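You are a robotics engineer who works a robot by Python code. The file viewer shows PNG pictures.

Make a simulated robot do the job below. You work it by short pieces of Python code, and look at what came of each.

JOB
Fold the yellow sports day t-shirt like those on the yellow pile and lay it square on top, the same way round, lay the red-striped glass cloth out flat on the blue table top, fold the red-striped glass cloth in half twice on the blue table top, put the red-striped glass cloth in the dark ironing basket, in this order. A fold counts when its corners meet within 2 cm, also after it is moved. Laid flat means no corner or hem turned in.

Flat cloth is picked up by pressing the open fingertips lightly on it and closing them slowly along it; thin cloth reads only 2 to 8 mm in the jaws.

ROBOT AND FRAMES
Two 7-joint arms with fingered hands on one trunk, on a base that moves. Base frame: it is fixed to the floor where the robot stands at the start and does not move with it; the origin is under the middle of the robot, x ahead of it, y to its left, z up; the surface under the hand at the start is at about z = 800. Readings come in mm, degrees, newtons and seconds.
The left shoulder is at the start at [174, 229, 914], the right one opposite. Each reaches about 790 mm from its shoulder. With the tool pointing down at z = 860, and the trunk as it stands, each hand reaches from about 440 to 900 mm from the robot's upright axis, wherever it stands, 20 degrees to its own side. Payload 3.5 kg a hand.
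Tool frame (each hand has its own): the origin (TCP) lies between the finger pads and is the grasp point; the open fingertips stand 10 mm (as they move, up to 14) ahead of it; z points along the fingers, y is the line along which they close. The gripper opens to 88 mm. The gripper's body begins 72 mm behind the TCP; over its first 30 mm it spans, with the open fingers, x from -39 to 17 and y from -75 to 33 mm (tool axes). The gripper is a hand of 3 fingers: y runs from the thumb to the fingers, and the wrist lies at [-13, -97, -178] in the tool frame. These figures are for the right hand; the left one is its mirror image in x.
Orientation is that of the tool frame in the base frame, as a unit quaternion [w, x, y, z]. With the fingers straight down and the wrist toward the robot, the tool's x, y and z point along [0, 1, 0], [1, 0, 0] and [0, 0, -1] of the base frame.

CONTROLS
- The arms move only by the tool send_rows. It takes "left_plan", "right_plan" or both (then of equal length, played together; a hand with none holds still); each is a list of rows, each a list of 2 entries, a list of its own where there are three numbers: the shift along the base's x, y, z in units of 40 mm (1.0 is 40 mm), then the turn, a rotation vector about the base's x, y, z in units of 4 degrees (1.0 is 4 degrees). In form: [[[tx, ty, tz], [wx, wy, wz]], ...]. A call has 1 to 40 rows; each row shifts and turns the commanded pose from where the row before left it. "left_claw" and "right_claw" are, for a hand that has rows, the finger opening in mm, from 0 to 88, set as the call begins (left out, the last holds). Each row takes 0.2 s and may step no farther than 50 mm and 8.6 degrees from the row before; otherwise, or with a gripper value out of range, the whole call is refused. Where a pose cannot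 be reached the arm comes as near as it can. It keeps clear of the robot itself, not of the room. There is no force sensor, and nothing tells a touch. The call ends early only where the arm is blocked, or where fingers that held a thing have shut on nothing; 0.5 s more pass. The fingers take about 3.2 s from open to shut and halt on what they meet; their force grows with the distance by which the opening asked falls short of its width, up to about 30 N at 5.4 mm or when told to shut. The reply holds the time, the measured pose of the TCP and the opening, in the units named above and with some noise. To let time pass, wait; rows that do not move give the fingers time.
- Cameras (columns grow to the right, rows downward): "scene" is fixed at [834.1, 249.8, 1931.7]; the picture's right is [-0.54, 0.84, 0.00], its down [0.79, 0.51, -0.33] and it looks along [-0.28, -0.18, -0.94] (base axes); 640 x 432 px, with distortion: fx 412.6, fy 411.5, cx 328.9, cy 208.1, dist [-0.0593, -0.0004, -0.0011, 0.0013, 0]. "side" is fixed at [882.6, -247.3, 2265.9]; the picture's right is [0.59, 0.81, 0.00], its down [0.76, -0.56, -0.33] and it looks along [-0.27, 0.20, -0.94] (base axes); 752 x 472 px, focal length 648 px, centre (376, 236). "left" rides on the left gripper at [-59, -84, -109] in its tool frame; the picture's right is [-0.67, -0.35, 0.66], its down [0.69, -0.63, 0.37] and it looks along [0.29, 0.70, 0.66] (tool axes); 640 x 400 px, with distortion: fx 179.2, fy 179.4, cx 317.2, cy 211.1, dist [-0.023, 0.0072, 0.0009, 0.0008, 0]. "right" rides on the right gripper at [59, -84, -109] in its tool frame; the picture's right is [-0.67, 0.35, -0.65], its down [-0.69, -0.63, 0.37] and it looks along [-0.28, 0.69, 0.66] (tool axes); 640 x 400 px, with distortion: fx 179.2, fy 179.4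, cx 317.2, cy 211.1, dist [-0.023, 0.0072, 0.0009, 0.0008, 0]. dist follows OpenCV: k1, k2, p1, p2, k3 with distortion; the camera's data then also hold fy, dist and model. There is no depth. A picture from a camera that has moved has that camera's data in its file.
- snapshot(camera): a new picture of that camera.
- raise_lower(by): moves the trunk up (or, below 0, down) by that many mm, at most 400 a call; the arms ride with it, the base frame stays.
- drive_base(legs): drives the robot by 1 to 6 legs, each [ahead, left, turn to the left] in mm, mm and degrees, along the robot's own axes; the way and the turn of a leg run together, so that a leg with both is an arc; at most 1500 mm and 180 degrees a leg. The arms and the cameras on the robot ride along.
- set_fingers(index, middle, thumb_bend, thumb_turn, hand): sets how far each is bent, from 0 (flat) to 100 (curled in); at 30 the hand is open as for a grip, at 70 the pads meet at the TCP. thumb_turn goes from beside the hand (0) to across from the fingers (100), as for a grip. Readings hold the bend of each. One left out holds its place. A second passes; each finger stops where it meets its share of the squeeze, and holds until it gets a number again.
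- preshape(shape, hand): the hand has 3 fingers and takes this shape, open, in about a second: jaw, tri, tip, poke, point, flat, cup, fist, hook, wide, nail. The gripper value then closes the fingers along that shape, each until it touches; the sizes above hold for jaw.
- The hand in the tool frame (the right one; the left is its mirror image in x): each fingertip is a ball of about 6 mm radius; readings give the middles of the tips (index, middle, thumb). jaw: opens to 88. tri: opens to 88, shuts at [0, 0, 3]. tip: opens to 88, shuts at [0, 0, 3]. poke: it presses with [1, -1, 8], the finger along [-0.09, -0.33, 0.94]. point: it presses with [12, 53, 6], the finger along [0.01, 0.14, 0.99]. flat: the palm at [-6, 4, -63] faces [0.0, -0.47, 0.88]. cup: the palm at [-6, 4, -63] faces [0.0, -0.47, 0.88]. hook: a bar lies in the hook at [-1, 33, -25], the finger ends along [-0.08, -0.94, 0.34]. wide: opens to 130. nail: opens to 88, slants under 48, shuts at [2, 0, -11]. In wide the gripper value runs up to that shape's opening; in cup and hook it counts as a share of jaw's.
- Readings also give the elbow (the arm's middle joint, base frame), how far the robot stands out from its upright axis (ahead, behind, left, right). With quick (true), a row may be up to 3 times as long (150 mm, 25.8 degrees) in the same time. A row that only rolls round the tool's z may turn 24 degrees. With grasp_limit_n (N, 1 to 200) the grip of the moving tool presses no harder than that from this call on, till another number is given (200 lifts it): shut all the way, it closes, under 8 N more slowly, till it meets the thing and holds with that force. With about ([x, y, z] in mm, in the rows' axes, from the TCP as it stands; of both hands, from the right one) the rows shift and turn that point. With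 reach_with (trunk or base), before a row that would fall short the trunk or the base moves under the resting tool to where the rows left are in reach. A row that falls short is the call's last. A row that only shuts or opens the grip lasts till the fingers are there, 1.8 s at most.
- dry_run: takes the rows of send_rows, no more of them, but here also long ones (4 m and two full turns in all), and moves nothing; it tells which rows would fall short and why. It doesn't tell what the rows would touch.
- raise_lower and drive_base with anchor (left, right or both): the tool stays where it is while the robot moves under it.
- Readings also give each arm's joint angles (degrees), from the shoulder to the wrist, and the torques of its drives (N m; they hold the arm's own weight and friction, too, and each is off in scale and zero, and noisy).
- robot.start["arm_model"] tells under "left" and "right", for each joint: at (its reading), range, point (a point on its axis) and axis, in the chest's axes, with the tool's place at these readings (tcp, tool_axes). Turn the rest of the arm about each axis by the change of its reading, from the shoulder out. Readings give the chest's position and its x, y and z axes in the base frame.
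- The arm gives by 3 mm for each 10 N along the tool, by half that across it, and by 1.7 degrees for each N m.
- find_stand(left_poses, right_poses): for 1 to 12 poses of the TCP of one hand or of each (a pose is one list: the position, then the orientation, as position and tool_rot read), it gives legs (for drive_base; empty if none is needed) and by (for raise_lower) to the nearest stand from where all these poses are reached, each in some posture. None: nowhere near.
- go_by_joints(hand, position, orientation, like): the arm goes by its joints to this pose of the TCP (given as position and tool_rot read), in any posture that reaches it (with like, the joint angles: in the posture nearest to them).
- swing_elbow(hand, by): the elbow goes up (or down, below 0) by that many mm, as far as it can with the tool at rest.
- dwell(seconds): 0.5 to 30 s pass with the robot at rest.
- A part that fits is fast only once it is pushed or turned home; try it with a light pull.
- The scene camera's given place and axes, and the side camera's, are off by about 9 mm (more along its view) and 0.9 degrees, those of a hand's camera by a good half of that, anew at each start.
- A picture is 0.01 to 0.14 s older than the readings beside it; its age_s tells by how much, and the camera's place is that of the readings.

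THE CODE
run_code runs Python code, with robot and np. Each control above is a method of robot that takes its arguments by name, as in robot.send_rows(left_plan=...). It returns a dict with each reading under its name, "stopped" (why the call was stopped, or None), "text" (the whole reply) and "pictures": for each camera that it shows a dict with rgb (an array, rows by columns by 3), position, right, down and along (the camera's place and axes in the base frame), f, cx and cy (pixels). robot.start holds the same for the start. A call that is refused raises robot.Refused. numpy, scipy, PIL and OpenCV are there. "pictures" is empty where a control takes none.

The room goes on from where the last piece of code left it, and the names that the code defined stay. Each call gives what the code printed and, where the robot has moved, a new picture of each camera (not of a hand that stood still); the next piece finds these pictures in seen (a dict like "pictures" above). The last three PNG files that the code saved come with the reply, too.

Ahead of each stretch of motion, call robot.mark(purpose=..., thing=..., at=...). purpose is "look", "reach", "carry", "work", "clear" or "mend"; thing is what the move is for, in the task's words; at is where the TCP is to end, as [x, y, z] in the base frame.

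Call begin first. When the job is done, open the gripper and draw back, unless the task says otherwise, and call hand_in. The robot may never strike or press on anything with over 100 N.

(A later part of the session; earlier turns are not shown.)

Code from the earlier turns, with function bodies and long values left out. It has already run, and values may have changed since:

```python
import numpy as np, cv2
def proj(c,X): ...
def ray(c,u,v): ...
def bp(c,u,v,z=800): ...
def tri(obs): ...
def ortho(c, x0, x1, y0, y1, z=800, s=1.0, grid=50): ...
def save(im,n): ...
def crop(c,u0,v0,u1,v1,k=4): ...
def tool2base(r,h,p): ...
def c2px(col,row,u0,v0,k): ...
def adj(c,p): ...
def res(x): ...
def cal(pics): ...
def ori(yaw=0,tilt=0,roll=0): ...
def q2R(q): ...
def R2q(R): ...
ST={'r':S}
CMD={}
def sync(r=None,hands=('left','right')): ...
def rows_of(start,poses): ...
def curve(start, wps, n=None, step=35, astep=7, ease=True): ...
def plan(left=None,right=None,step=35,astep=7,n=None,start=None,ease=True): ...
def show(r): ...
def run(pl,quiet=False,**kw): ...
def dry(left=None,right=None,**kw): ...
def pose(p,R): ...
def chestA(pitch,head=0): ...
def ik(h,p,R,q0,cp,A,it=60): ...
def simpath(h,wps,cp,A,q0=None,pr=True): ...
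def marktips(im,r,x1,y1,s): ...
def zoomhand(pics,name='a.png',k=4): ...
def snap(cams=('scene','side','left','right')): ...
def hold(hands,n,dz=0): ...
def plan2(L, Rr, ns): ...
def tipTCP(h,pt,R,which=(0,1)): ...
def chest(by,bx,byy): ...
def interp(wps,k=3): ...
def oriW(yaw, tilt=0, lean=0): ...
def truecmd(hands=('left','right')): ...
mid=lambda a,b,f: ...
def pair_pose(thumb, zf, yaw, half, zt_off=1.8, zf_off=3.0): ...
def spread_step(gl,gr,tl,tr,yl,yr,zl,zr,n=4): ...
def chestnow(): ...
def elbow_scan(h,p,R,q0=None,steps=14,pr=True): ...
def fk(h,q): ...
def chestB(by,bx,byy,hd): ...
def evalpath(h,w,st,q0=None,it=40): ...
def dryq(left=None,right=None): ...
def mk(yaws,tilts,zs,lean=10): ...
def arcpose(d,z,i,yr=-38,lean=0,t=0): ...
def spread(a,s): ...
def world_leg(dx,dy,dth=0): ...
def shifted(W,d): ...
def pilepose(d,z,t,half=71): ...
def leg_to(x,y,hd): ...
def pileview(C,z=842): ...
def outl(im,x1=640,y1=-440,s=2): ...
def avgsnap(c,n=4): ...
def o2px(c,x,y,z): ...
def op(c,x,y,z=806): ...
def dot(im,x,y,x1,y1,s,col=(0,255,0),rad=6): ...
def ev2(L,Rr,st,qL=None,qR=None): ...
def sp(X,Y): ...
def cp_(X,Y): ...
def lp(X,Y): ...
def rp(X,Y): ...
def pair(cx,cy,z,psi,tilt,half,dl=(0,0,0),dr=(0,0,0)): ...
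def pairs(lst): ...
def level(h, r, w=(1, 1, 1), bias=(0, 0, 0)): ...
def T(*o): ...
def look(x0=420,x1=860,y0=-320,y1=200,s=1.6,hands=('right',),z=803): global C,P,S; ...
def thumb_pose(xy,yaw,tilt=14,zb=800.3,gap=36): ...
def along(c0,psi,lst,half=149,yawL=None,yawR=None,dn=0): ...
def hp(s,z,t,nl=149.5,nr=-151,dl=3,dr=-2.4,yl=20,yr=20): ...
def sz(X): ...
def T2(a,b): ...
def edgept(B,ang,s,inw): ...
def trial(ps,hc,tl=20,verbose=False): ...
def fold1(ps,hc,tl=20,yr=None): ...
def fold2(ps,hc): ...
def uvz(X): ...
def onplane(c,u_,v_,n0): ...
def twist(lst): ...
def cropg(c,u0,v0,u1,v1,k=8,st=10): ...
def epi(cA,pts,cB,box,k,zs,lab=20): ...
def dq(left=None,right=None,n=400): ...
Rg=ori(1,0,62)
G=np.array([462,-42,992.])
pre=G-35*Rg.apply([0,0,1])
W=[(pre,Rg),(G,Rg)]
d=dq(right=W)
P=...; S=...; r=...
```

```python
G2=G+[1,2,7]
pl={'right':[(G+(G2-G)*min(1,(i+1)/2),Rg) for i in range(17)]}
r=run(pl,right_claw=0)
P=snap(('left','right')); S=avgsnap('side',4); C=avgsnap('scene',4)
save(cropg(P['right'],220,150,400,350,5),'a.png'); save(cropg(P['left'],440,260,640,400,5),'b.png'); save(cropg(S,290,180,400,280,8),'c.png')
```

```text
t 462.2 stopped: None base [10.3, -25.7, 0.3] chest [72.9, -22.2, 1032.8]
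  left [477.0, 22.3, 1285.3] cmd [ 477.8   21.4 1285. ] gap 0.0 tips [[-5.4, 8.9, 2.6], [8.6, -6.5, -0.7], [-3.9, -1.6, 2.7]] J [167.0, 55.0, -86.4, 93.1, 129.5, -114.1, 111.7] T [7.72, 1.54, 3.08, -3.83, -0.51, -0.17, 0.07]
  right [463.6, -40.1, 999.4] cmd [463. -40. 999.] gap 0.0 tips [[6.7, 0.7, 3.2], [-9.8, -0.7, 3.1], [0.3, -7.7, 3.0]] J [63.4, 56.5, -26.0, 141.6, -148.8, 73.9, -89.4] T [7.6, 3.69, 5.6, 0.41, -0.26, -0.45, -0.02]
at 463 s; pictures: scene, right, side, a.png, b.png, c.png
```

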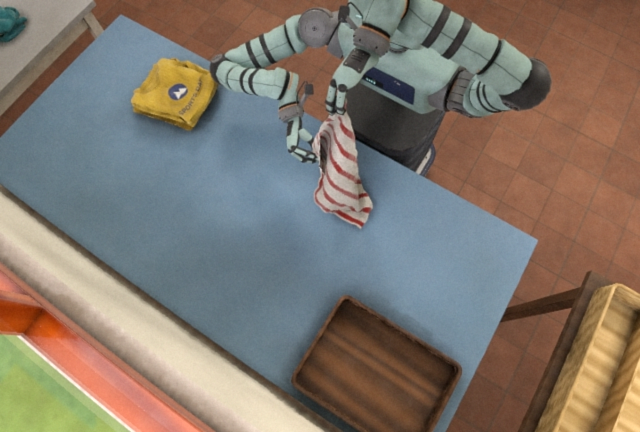

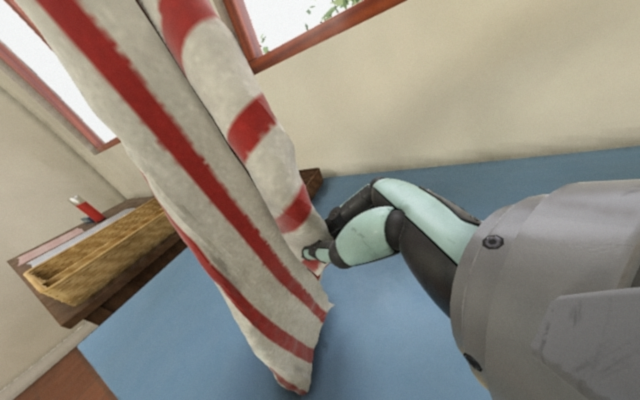

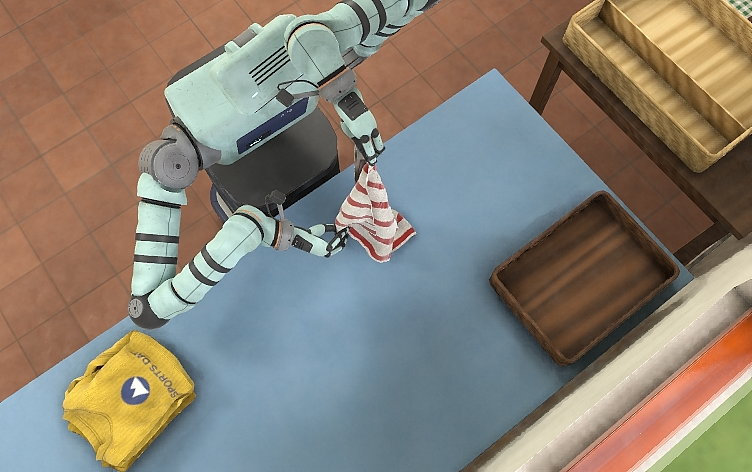

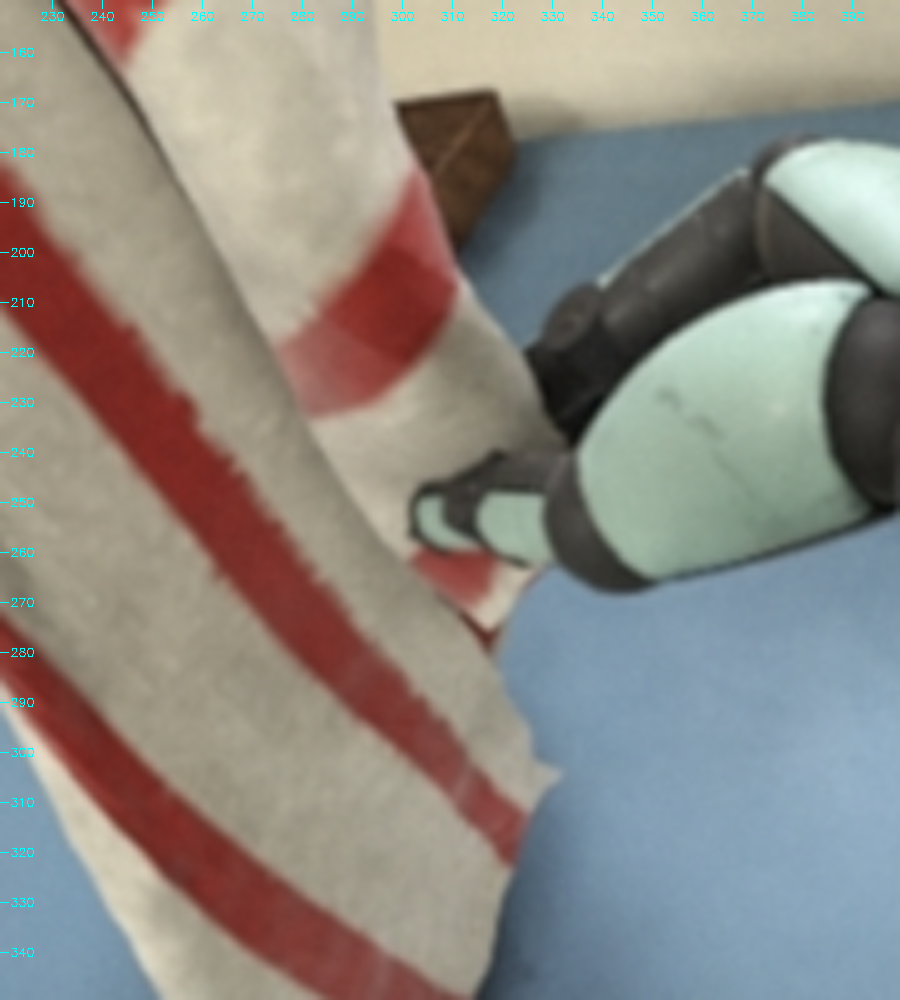

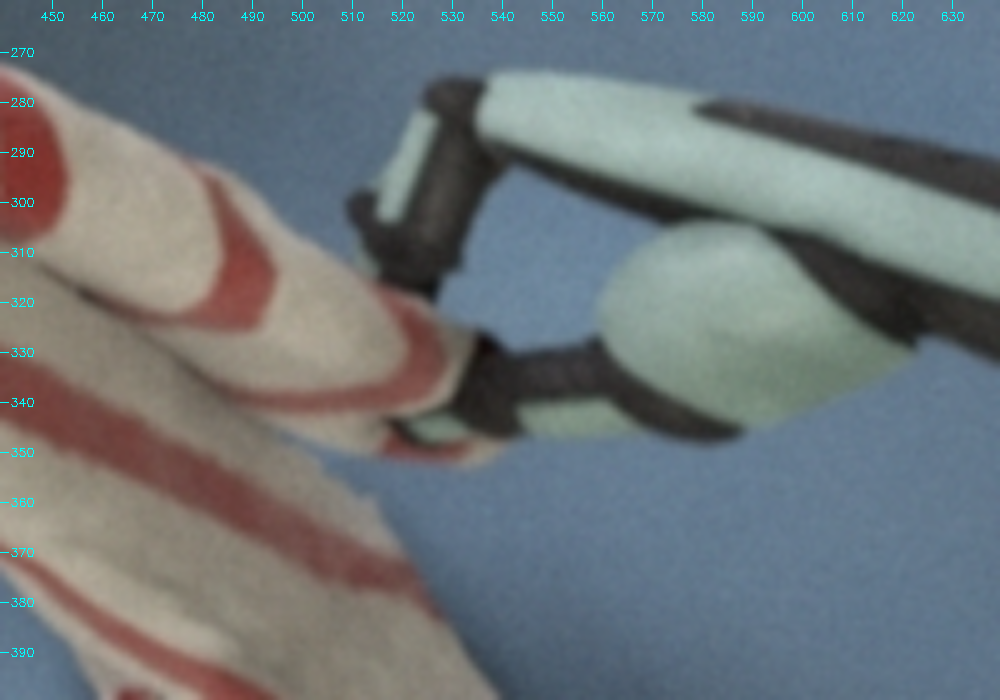

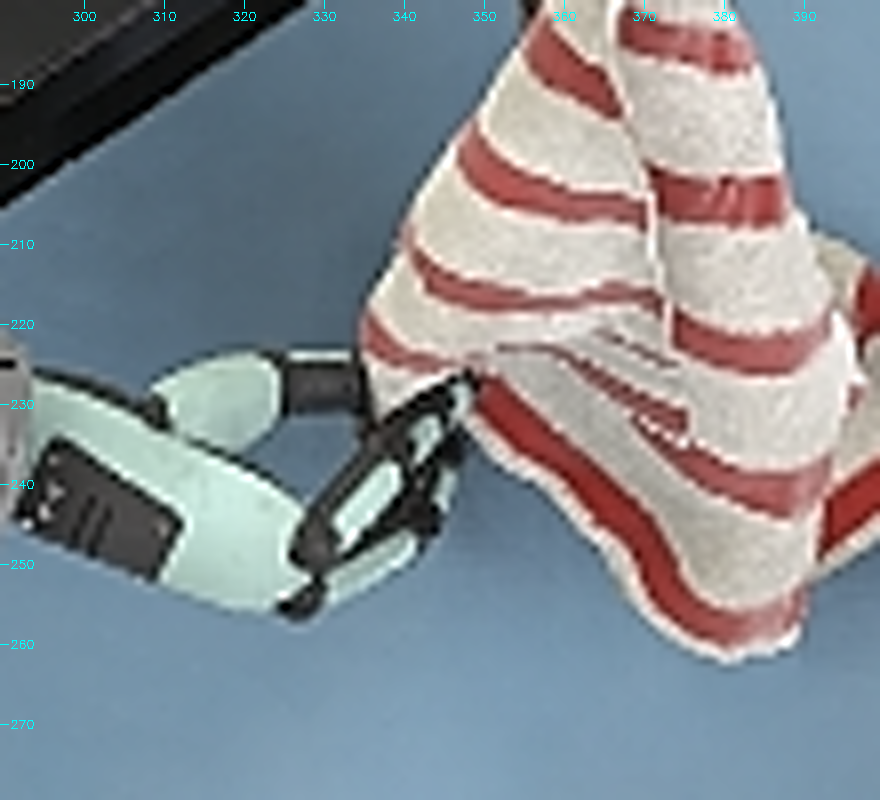

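```python
Lp=CMD['left'][0].copy()
def arcpt(a,rad,dx): 
    a=np.radians(a); return Lp+[dx,-rad*np.sin(a),-rad*np.cos(a)]
W=[(arcpt(28,286,8),ori(2,3,47)),(arcpt(48,286,25),ori(3,10,27)),(arcpt(67,286,28),ori(4,20,8))]
d=dq(right=W); print(d,[w[0].round(0) for w in W])
if 'every row' in d:
    r=run(plan2(None,W,[4,4,6])); print(r['right_elbow'])
    robot.dwell(seconds=0.8)
    P=snap(('left','right')); S=avgsnap('side',4); C=avgsnap('scene',4)
    save(np.hstack([P['left']['rgb'],P['right']['rgb']]),'a.png'); save(cropg(C,200,60,380,240,5),'b.png'); save(cropg(S,230,140,420,330,5),'c.png')
```

```text
every row is in reach [array([ 486., -113., 1032.]), array([ 503., -191., 1094.]), array([ 506., -242., 1173.])]
t 466.0 stopped: None base [10.3, -25.7, 0.3] chest [72.7, -22.3, 1032.7]
  left [476.9, 22.1, 1285.3] cmd [ 477.8   21.4 1285. ] gap 0.0 tips [[-5.4, 8.9, 2.6], [8.6, -6.5, -0.7], [-3.9, -1.6, 2.7]] J [167.0, 55.0, -86.4, 93.1, 129.5, -114.1, 111.7] T [7.36, 1.78, 3.15, -3.77, -0.48, -0.19, 0.06]
  right [506.5, -241.6, 1173.3] cmd [ 505.8 -241.9 1173.3] gap 0.0 tips [[6.0, 1.3, 2.8], [-9.0, -1.7, 2.4], [0.3, -7.5, 2.8]] J [106.0, 88.8, -32.9, 118.8, -127.3, 104.7, -155.3] T [6.48, 1.45, 4.71, -2.43, -0.43, -0.39, 0.01]
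[268.0, -506.0, 1140.0]
at 469 s; pictures: scene, right, side, a.png, b.png, c.png
```

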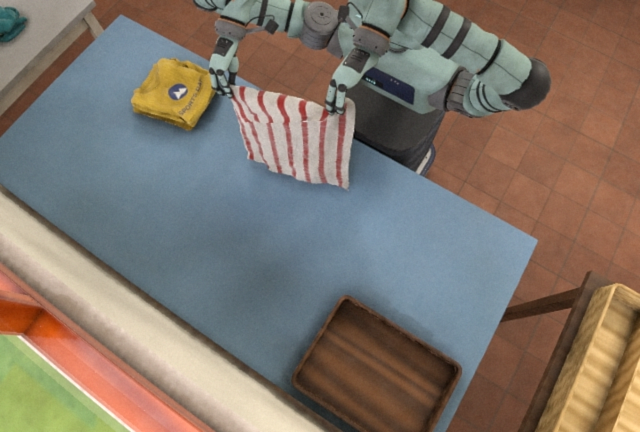

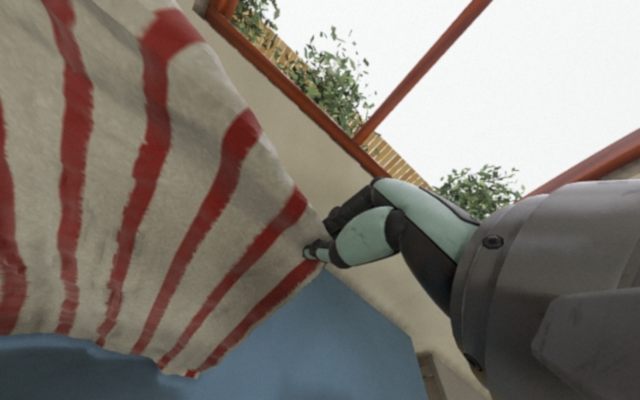

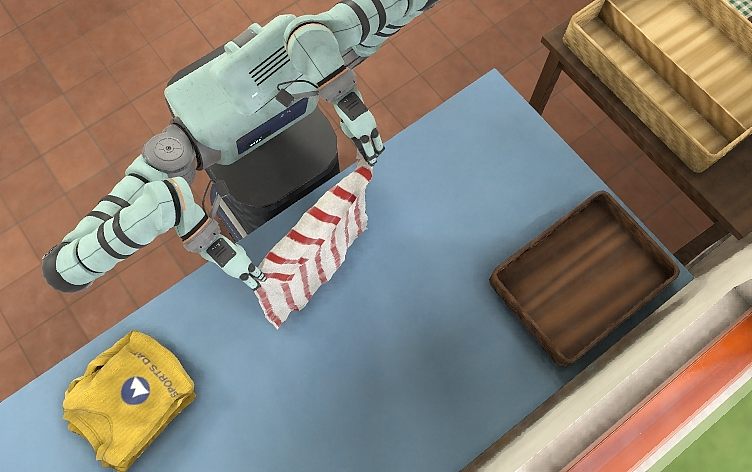

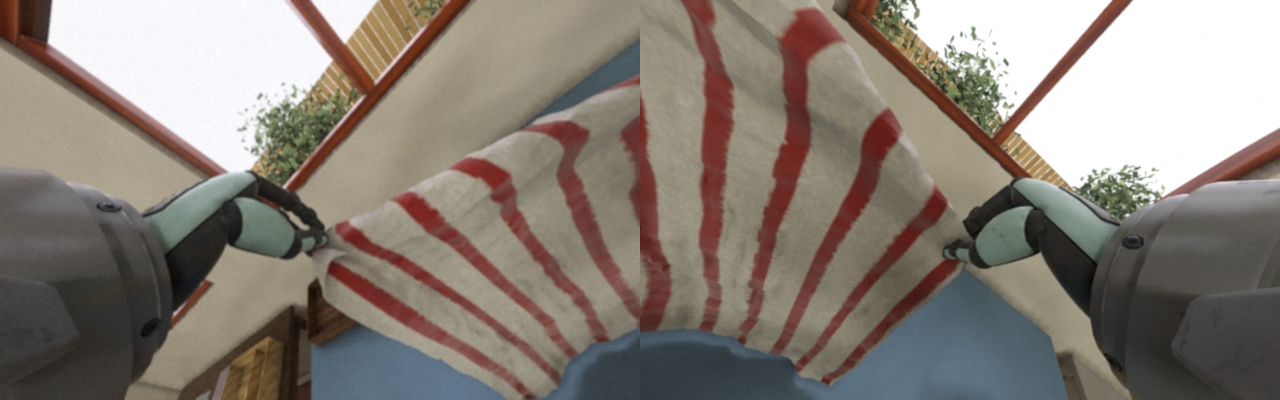

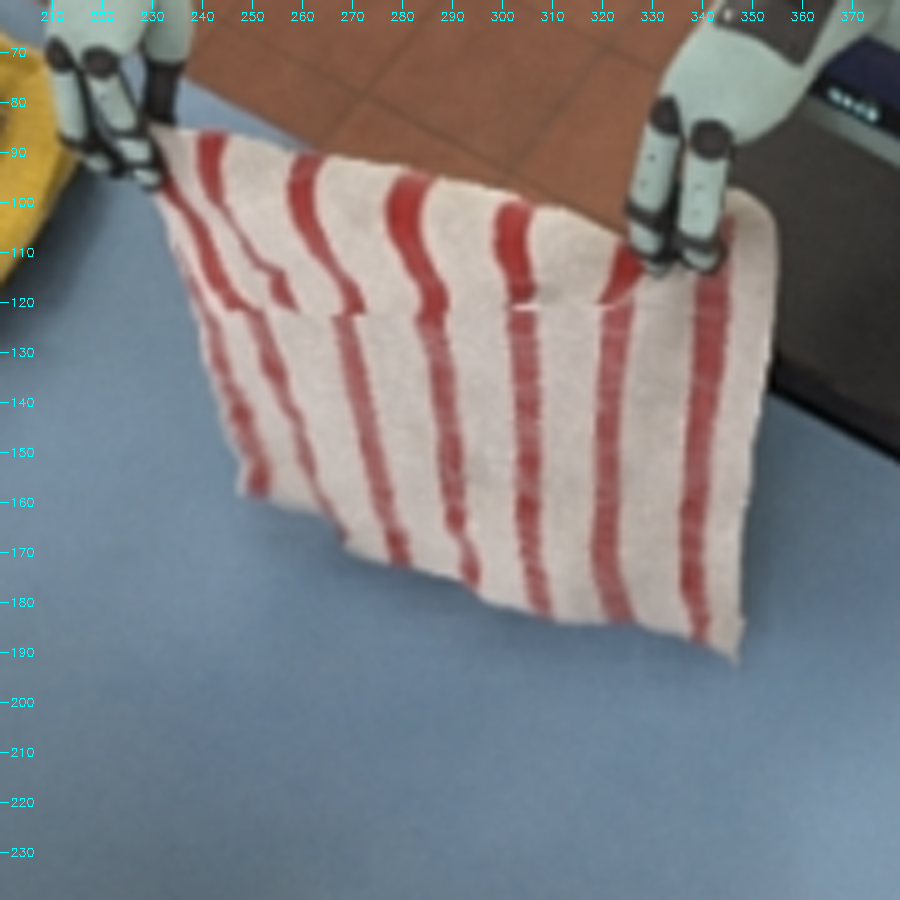

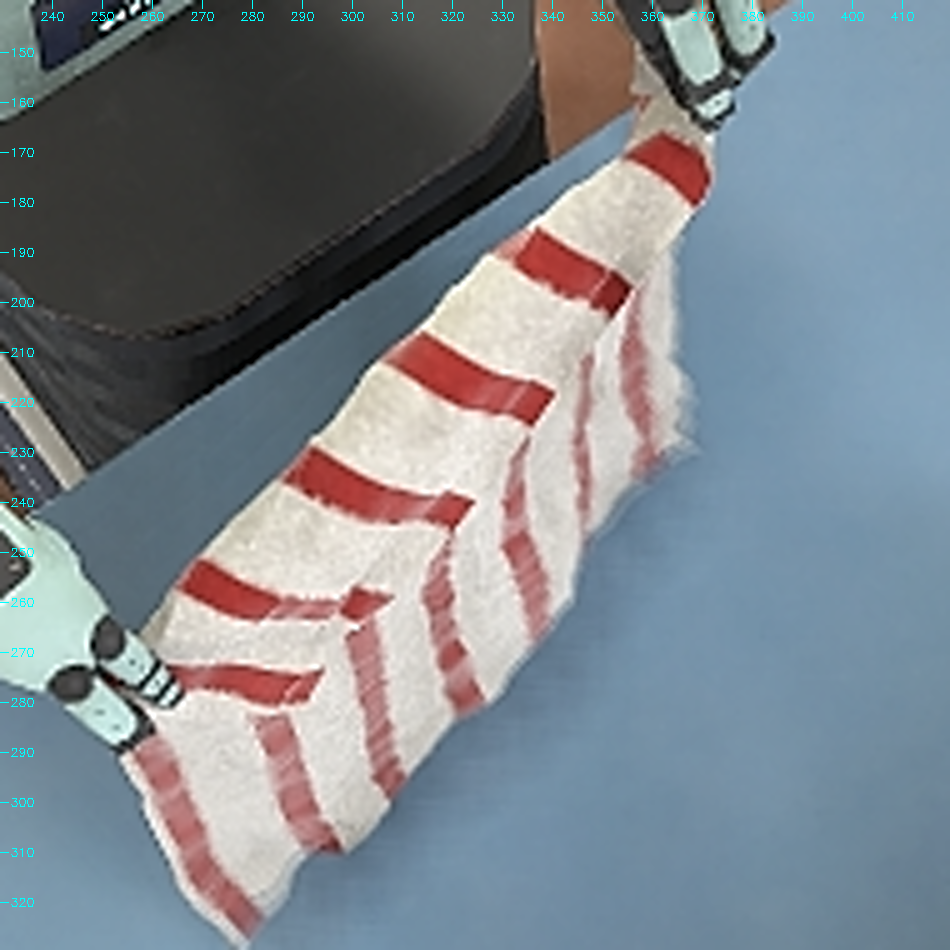

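```python
robot.dwell(seconds=0.7)
P=snap(('left','right')); S=avgsnap('side',3); C=avgsnap('scene',3)
save(cropg(C,220,70,370,210,6),'b.png'); save(cropg(S,240,140,390,340,5),'c.png')
print('BR',tri([(C,247,158.5),(S,278,329)]),'BL',tri([(C,347.5,192),(S,369,229)]))
```

```text
BR (array([ 513.4039809 , -267.42487782,  831.80839329]), [0.022239725173999303, 0.0222397251739361]) BL (array([437.21964646,  38.82426805, 815.91272221]), [0.19168338309809566, 0.19168338309819363])
at 470 s; pictures: scene, side, b.png, c.png
```

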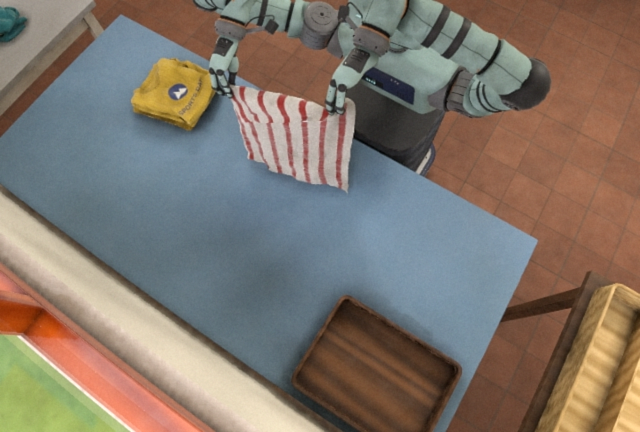

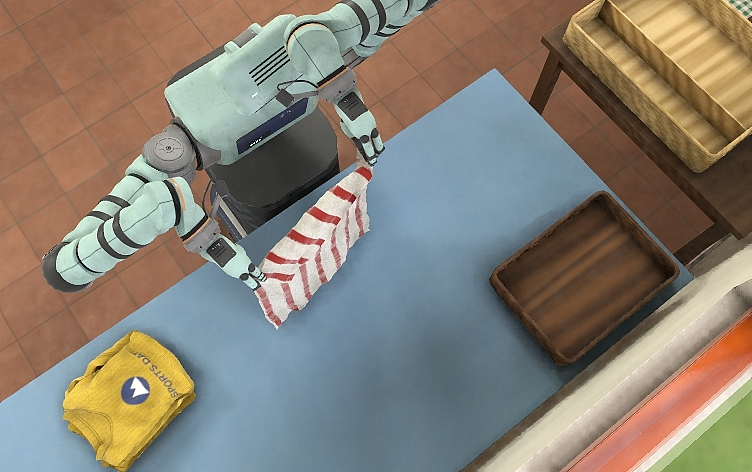

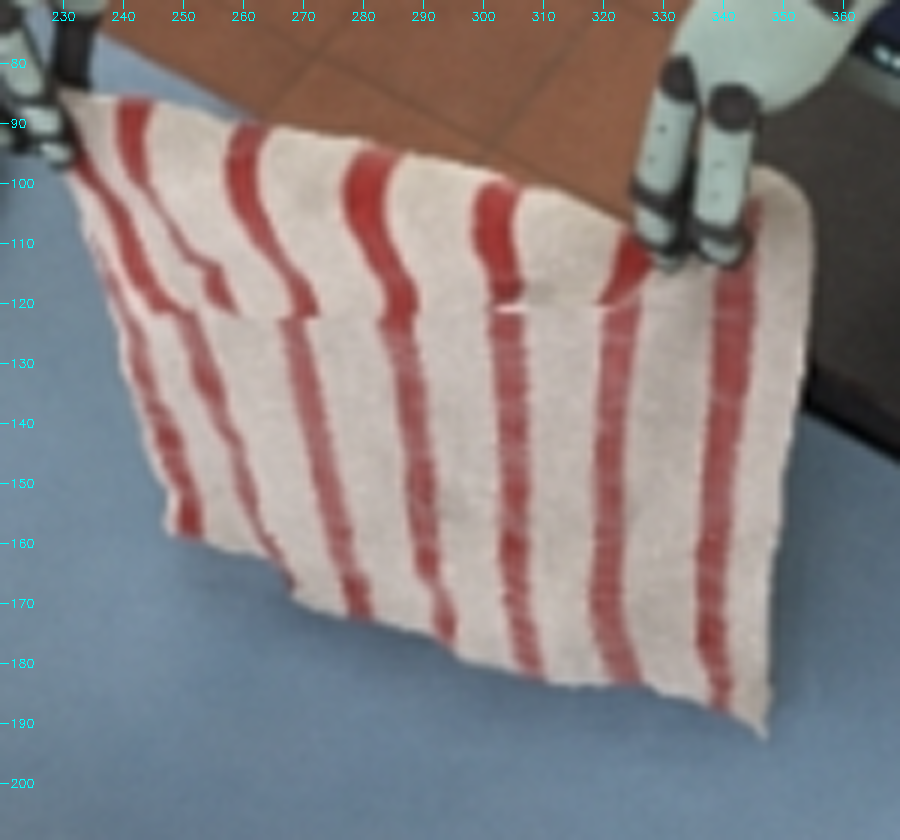

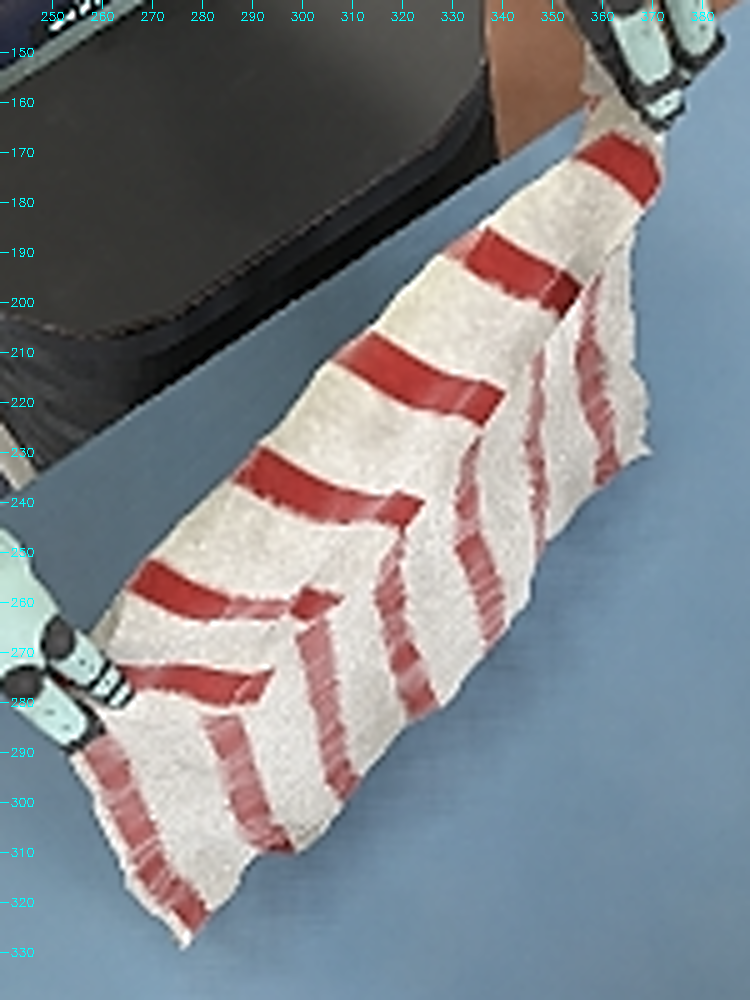

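```python
psi=6; uu=np.array([np.cos(np.radians(psi)),np.sin(np.radians(psi)),0]); nn=np.array([-uu[1],uu[0],0])
L0=np.array([477.8,21.4,0]); R0p=L0-262*nn
Ls=[(45,1250,26),(108,1190,30),(192,1108,30),(274,1026,32),(338,962,34),(385,905,36),(405,858,38)]
Rs=[(45,1123,24),(108,1063,27),(192,981,28),(274,899,28),(333,848,27),(354,829,26),(355,826,26)]
Lw=[(L0+s*uu+[0,0,z],ori(psi,t)) for s,z,t in Ls]; Rw=[(R0p+s*uu+[0,0,z],ori(psi,t,ro)) for (s,z,t),ro in zip(Rs,(7,6,5,3,1,0,0))]
print([float(np.linalg.norm(a[0]-b[0]).round()) for a,b in zip(Lw,Rw)])
print(dq(Lw,Rw))
```

```text
[291.0, 291.0, 291.0, 291.0, 286.0, 275.0, 269.0]
every row is in reach
at 470 s; pictures: scene, side
```

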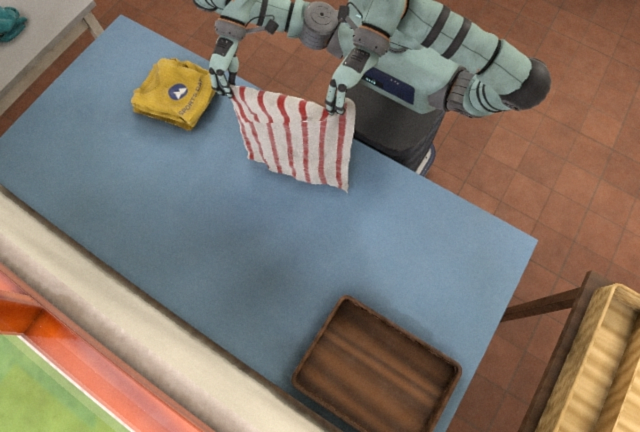

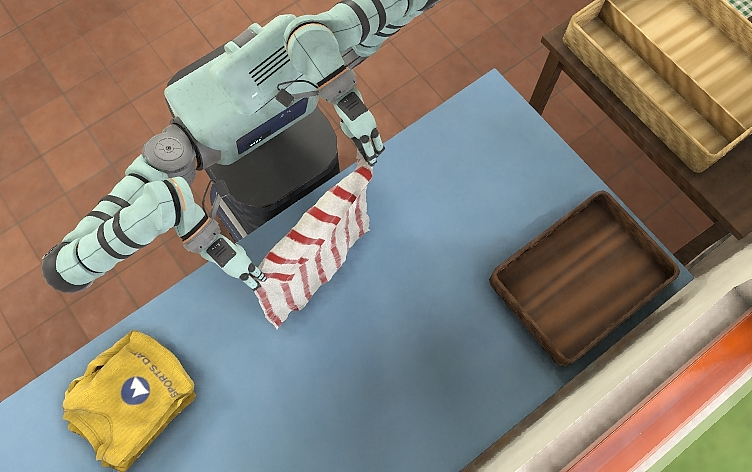

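```python
for sl in (440,425,405):
    Ls[-1]=(sl,858,40); Ls[-2]=(392,908,37)
    Lw=[(L0+s*uu+[0,0,z],ori(psi,t)) for s,z,t in Ls]
    d=dq(Lw,Rw,n=150); print(sl,d)
    if 'every row' in d: break
if 'every row' in d:
    robot.mark(purpose='mend',thing='red-striped glass cloth (lay it out again)',at=Rw[-1][0].tolist())
    r=run(plan2(Lw,Rw,[3,3,4,4,4,4,3]))
    look(400,980,-320,180,1.6,hands=('left','right'))
```

```text
440 left hand would fall short: row 7 (row 7: the arm is stretched; short by 42.0 mm and 1.0 degrees; the last pose is in reach with the trunk moved by -5
425 left hand would fall short: row 7 (row 7: the arm is stretched; short by 27.0 mm and 1.0 degrees; the last pose is in reach with the trunk moved by -1
405 every row is in reach
t 476.3 stopped: None base [10.3, -25.7, 0.3] chest [74.9, -22.3, 1033.1]
  left [883.1, 64.0, 857.2] cmd [880.6  63.7 858. ] gap 0.0 tips [[-6.2, 9.3, 3.5], [8.9, -7.3, -0.3], [-3.9, -1.6, 2.7]] J [100.6, 15.0, -89.5, 21.8, 25.5, -36.8, 102.9] T [18.55, 4.99, 2.22, -1.08, -0.22, -0.15, 0.06]
  right [859.0, -202.1, 825.2] cmd [ 858.2 -202.1  826. ] gap 0.0 tips [[6.0, 1.3, 2.8], [-9.0, -1.7, 2.4], [0.3, -7.5, 2.8]] J [89.7, 37.2, -66.2, 44.0, -144.8, 31.4, -144.1] T [13.84, 4.6, 5.32, 1.25, -0.13, -0.33, 0.01]
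at 476 s; pictures: scene, right, left, side, a.png, c.png
```

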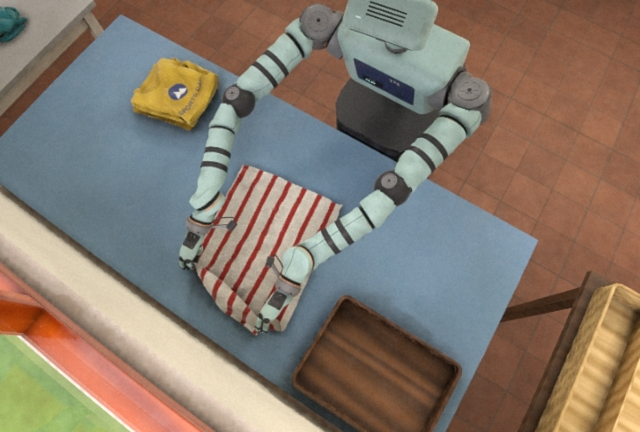

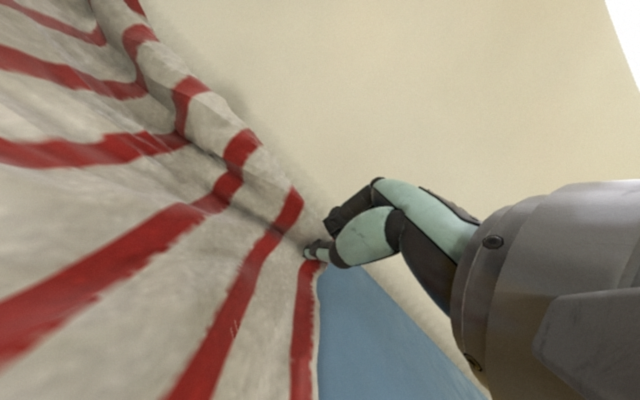

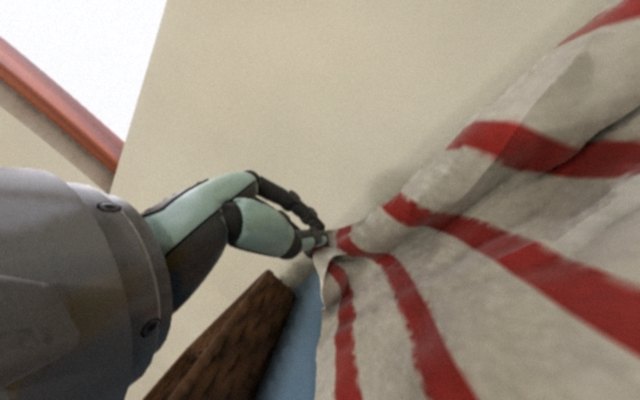

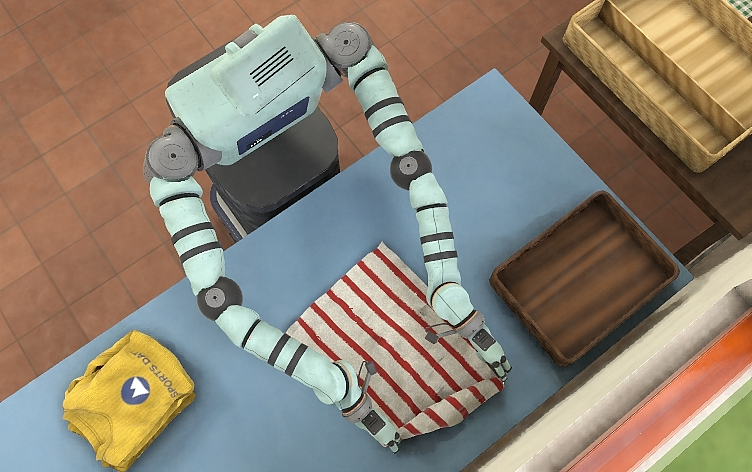

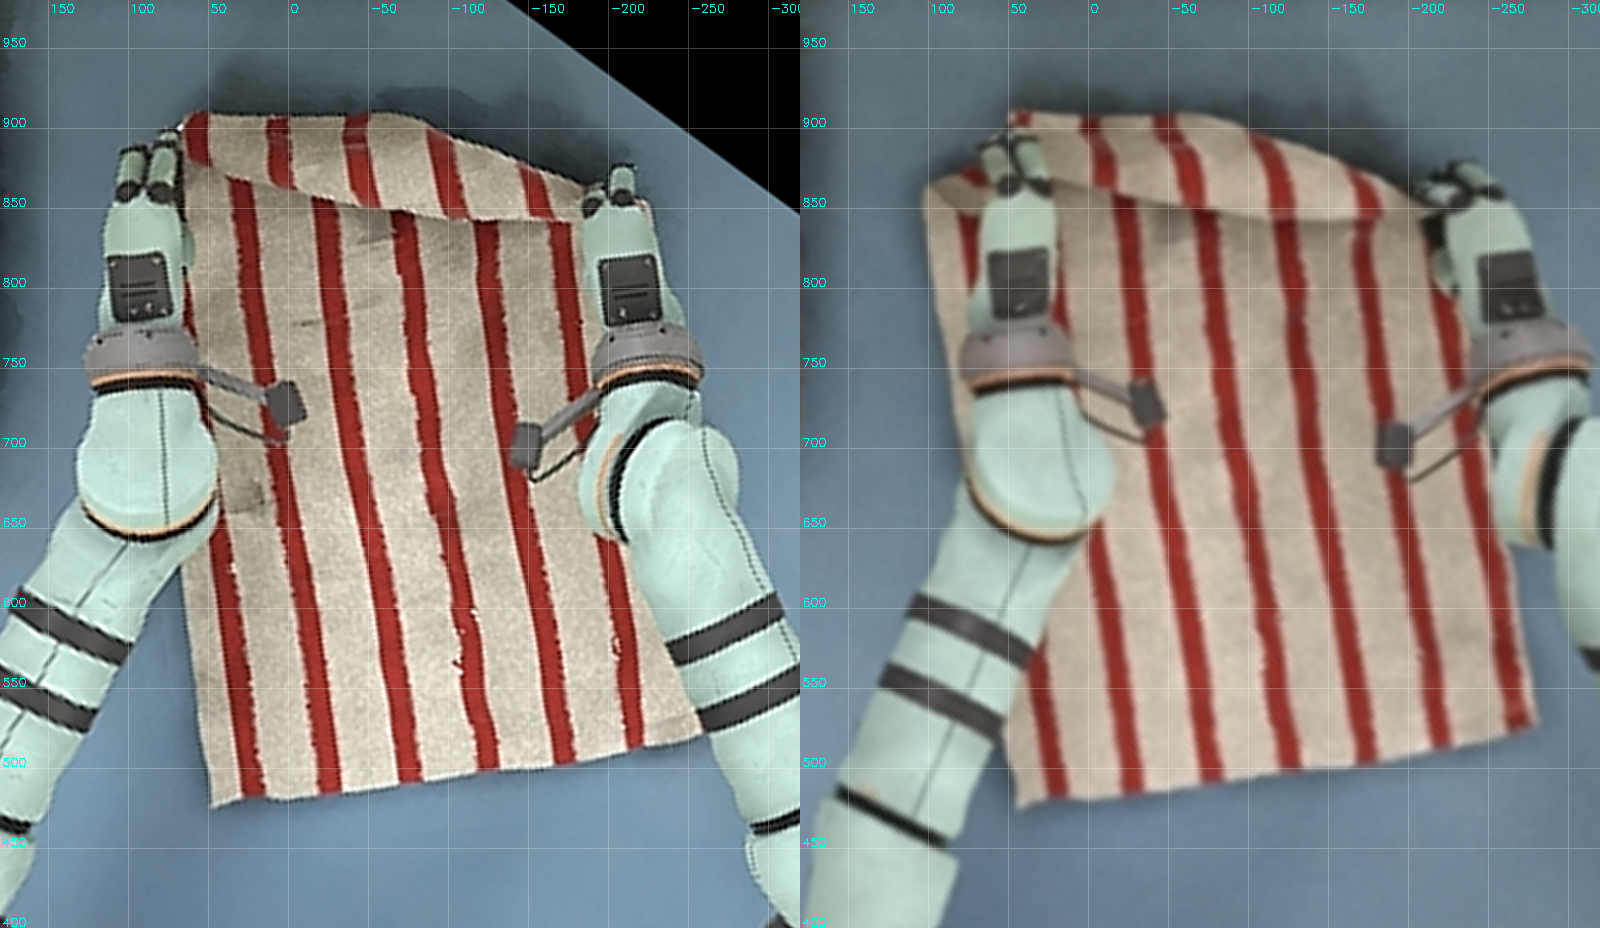

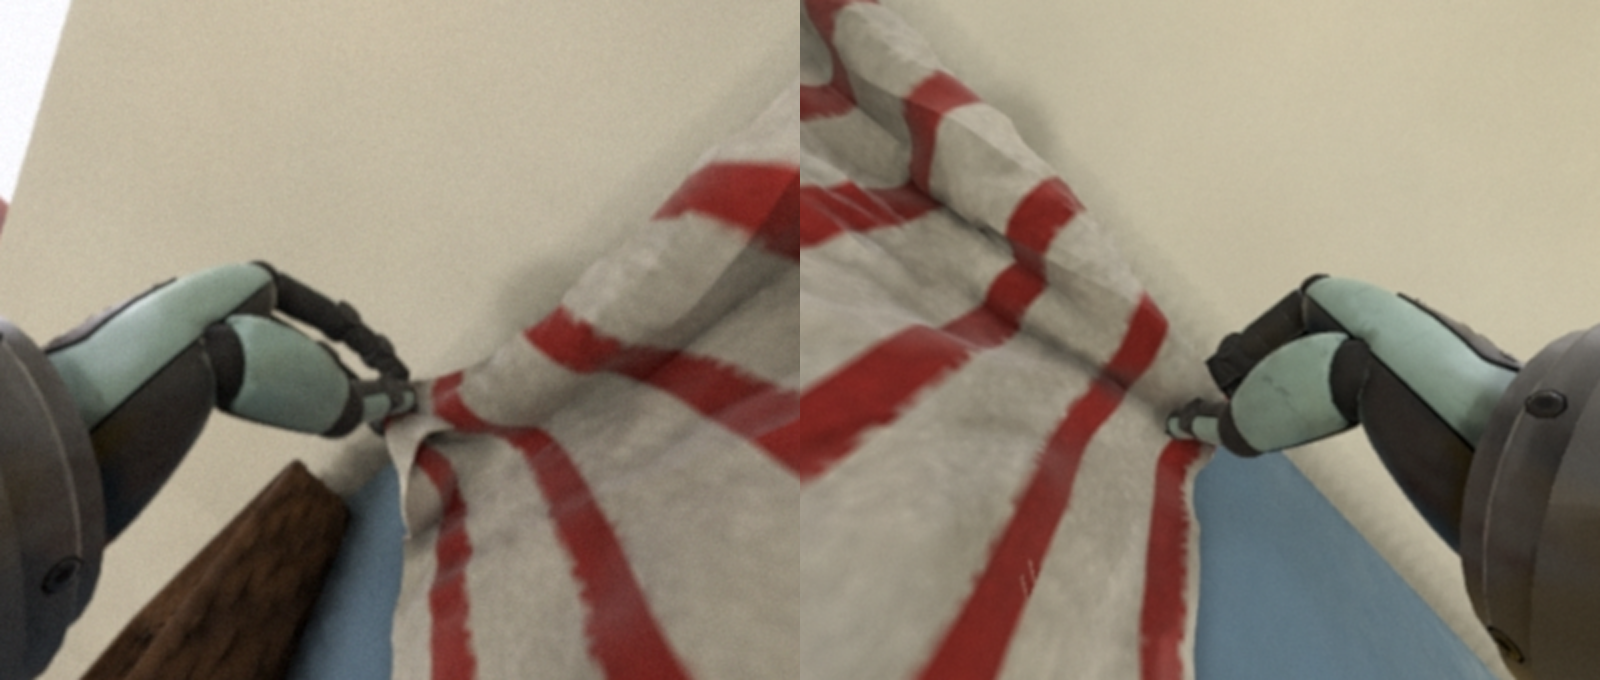

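```python
robot.mark(purpose='clear',thing='red-striped glass cloth',at=[800,-215,905])
pl={'left':[(CMD['left'][0],CMD['left'][1])]*6,'right':[(CMD['right'][0]+[0,0,min(10,2.5*(i+1))],CMD['right'][1]) for i in range(6)]}
r=run(pl,left_claw=36,right_claw=36)
P=snap(('left','right')); save(np.hstack([crop(P[h],120,40,520,380,2) for h in ('left','right')]),'c.png')
```

```text
t 477.7 stopped: None base [10.3, -25.7, 0.3] chest [74.9, -22.3, 1033.1]
  left [883.1, 64.0, 857.1] cmd [880.6  63.7 858. ] gap 36.6 tips [[-5.4, 24.3, 3.4], [9.1, 24.3, 3.1], [-0.4, -25.4, 2.2]] J [100.6, 15.0, -89.5, 21.8, 25.5, -36.8, 102.9] T [18.4, 4.65, 2.2, -1.18, -0.22, -0.12, 0.06]
  right [858.7, -202.1, 835.8] cmd [ 858.2 -202.1  836. ] gap 37.4 tips [[5.1, 23.8, 3.4], [-9.5, 24.5, 3.5], [-0.2, -25.0, 1.7]] J [90.5, 38.2, -66.5, 45.4, -144.4, 32.7, -144.5] T [14.04, 3.9, 5.43, 1.09, -0.13, -0.36, 0.06]
at 478 s; pictures: scene, right, left, side, c.png
```

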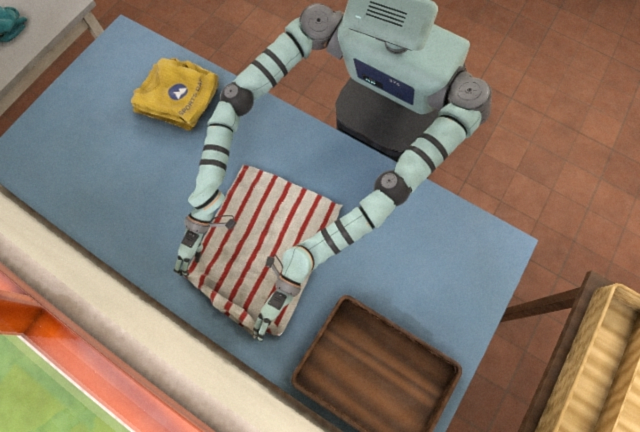

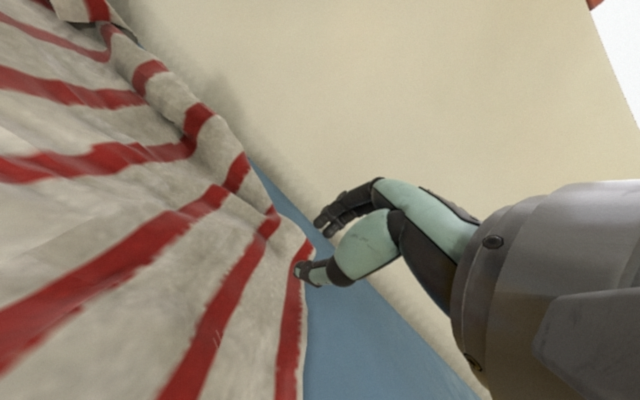

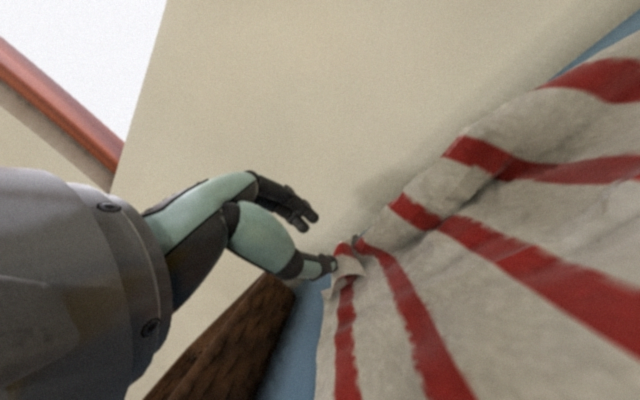

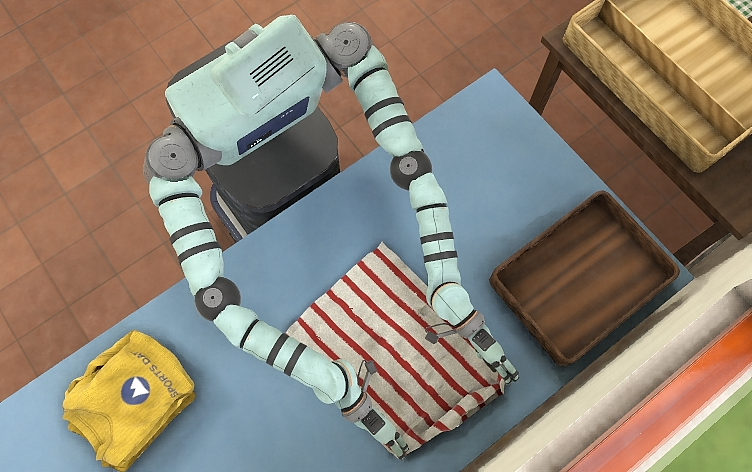

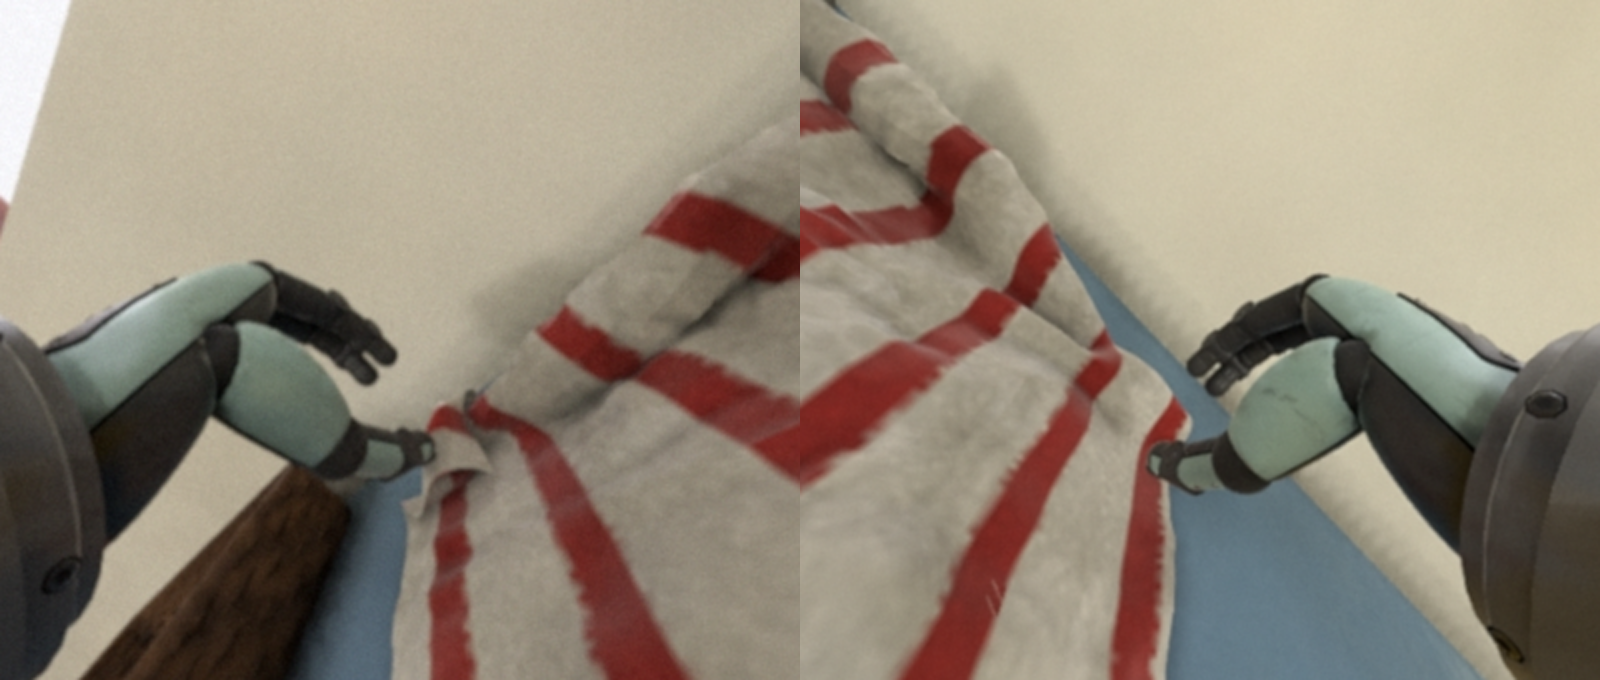

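```python
robot.mark(purpose='reach',thing='red-striped glass cloth (middle of its side edges)',at=[763,-222,808])
Lw=[((850,63,895),ori(7,32)),((770,62,890),ori(8,14)),((716,61,850),ori(8,0))]
Rw=[((842,-206,872),ori(7,22)),((795,-216,878),ori(8,10,-2)),((763,-222,850),ori(8,0,-5))]
d=dq(Lw,Rw); print(d)
if 'every row' in d:
    r=run(plan2(Lw,Rw,[2,3,4]))
    look(430,950,-330,150,1.7,hands=('left','right'))
```

```text
every row is in reach
t 480.6 stopped: None base [10.3, -25.7, 0.3] chest [74.4, -22.0, 1033.7]
  left [715.2, 62.2, 849.9] cmd [716.  61. 850.] gap 36.6 tips [[-5.4, 24.3, 3.4], [9.1, 24.3, 3.1], [-0.4, -25.4, 2.2]] J [104.7, 40.7, -81.1, 74.3, 83.9, -81.9, 95.3] T [16.79, 4.66, 5.64, -0.42, -0.26, -0.02, 0.03]
  right [763.7, -222.1, 849.2] cmd [ 763. -222.  850.] gap 37.4 tips [[5.1, 23.8, 3.4], [-9.5, 24.5, 3.5], [-0.2, -25.0, 1.7]] J [99.5, 50.0, -77.3, 63.5, -127.2, 65.6, -164.5] T [13.61, 3.42, 6.74, -0.6, -0.07, -0.19, -0.03]
at 481 s; pictures: scene, right, left, side, a.png, c.png
```

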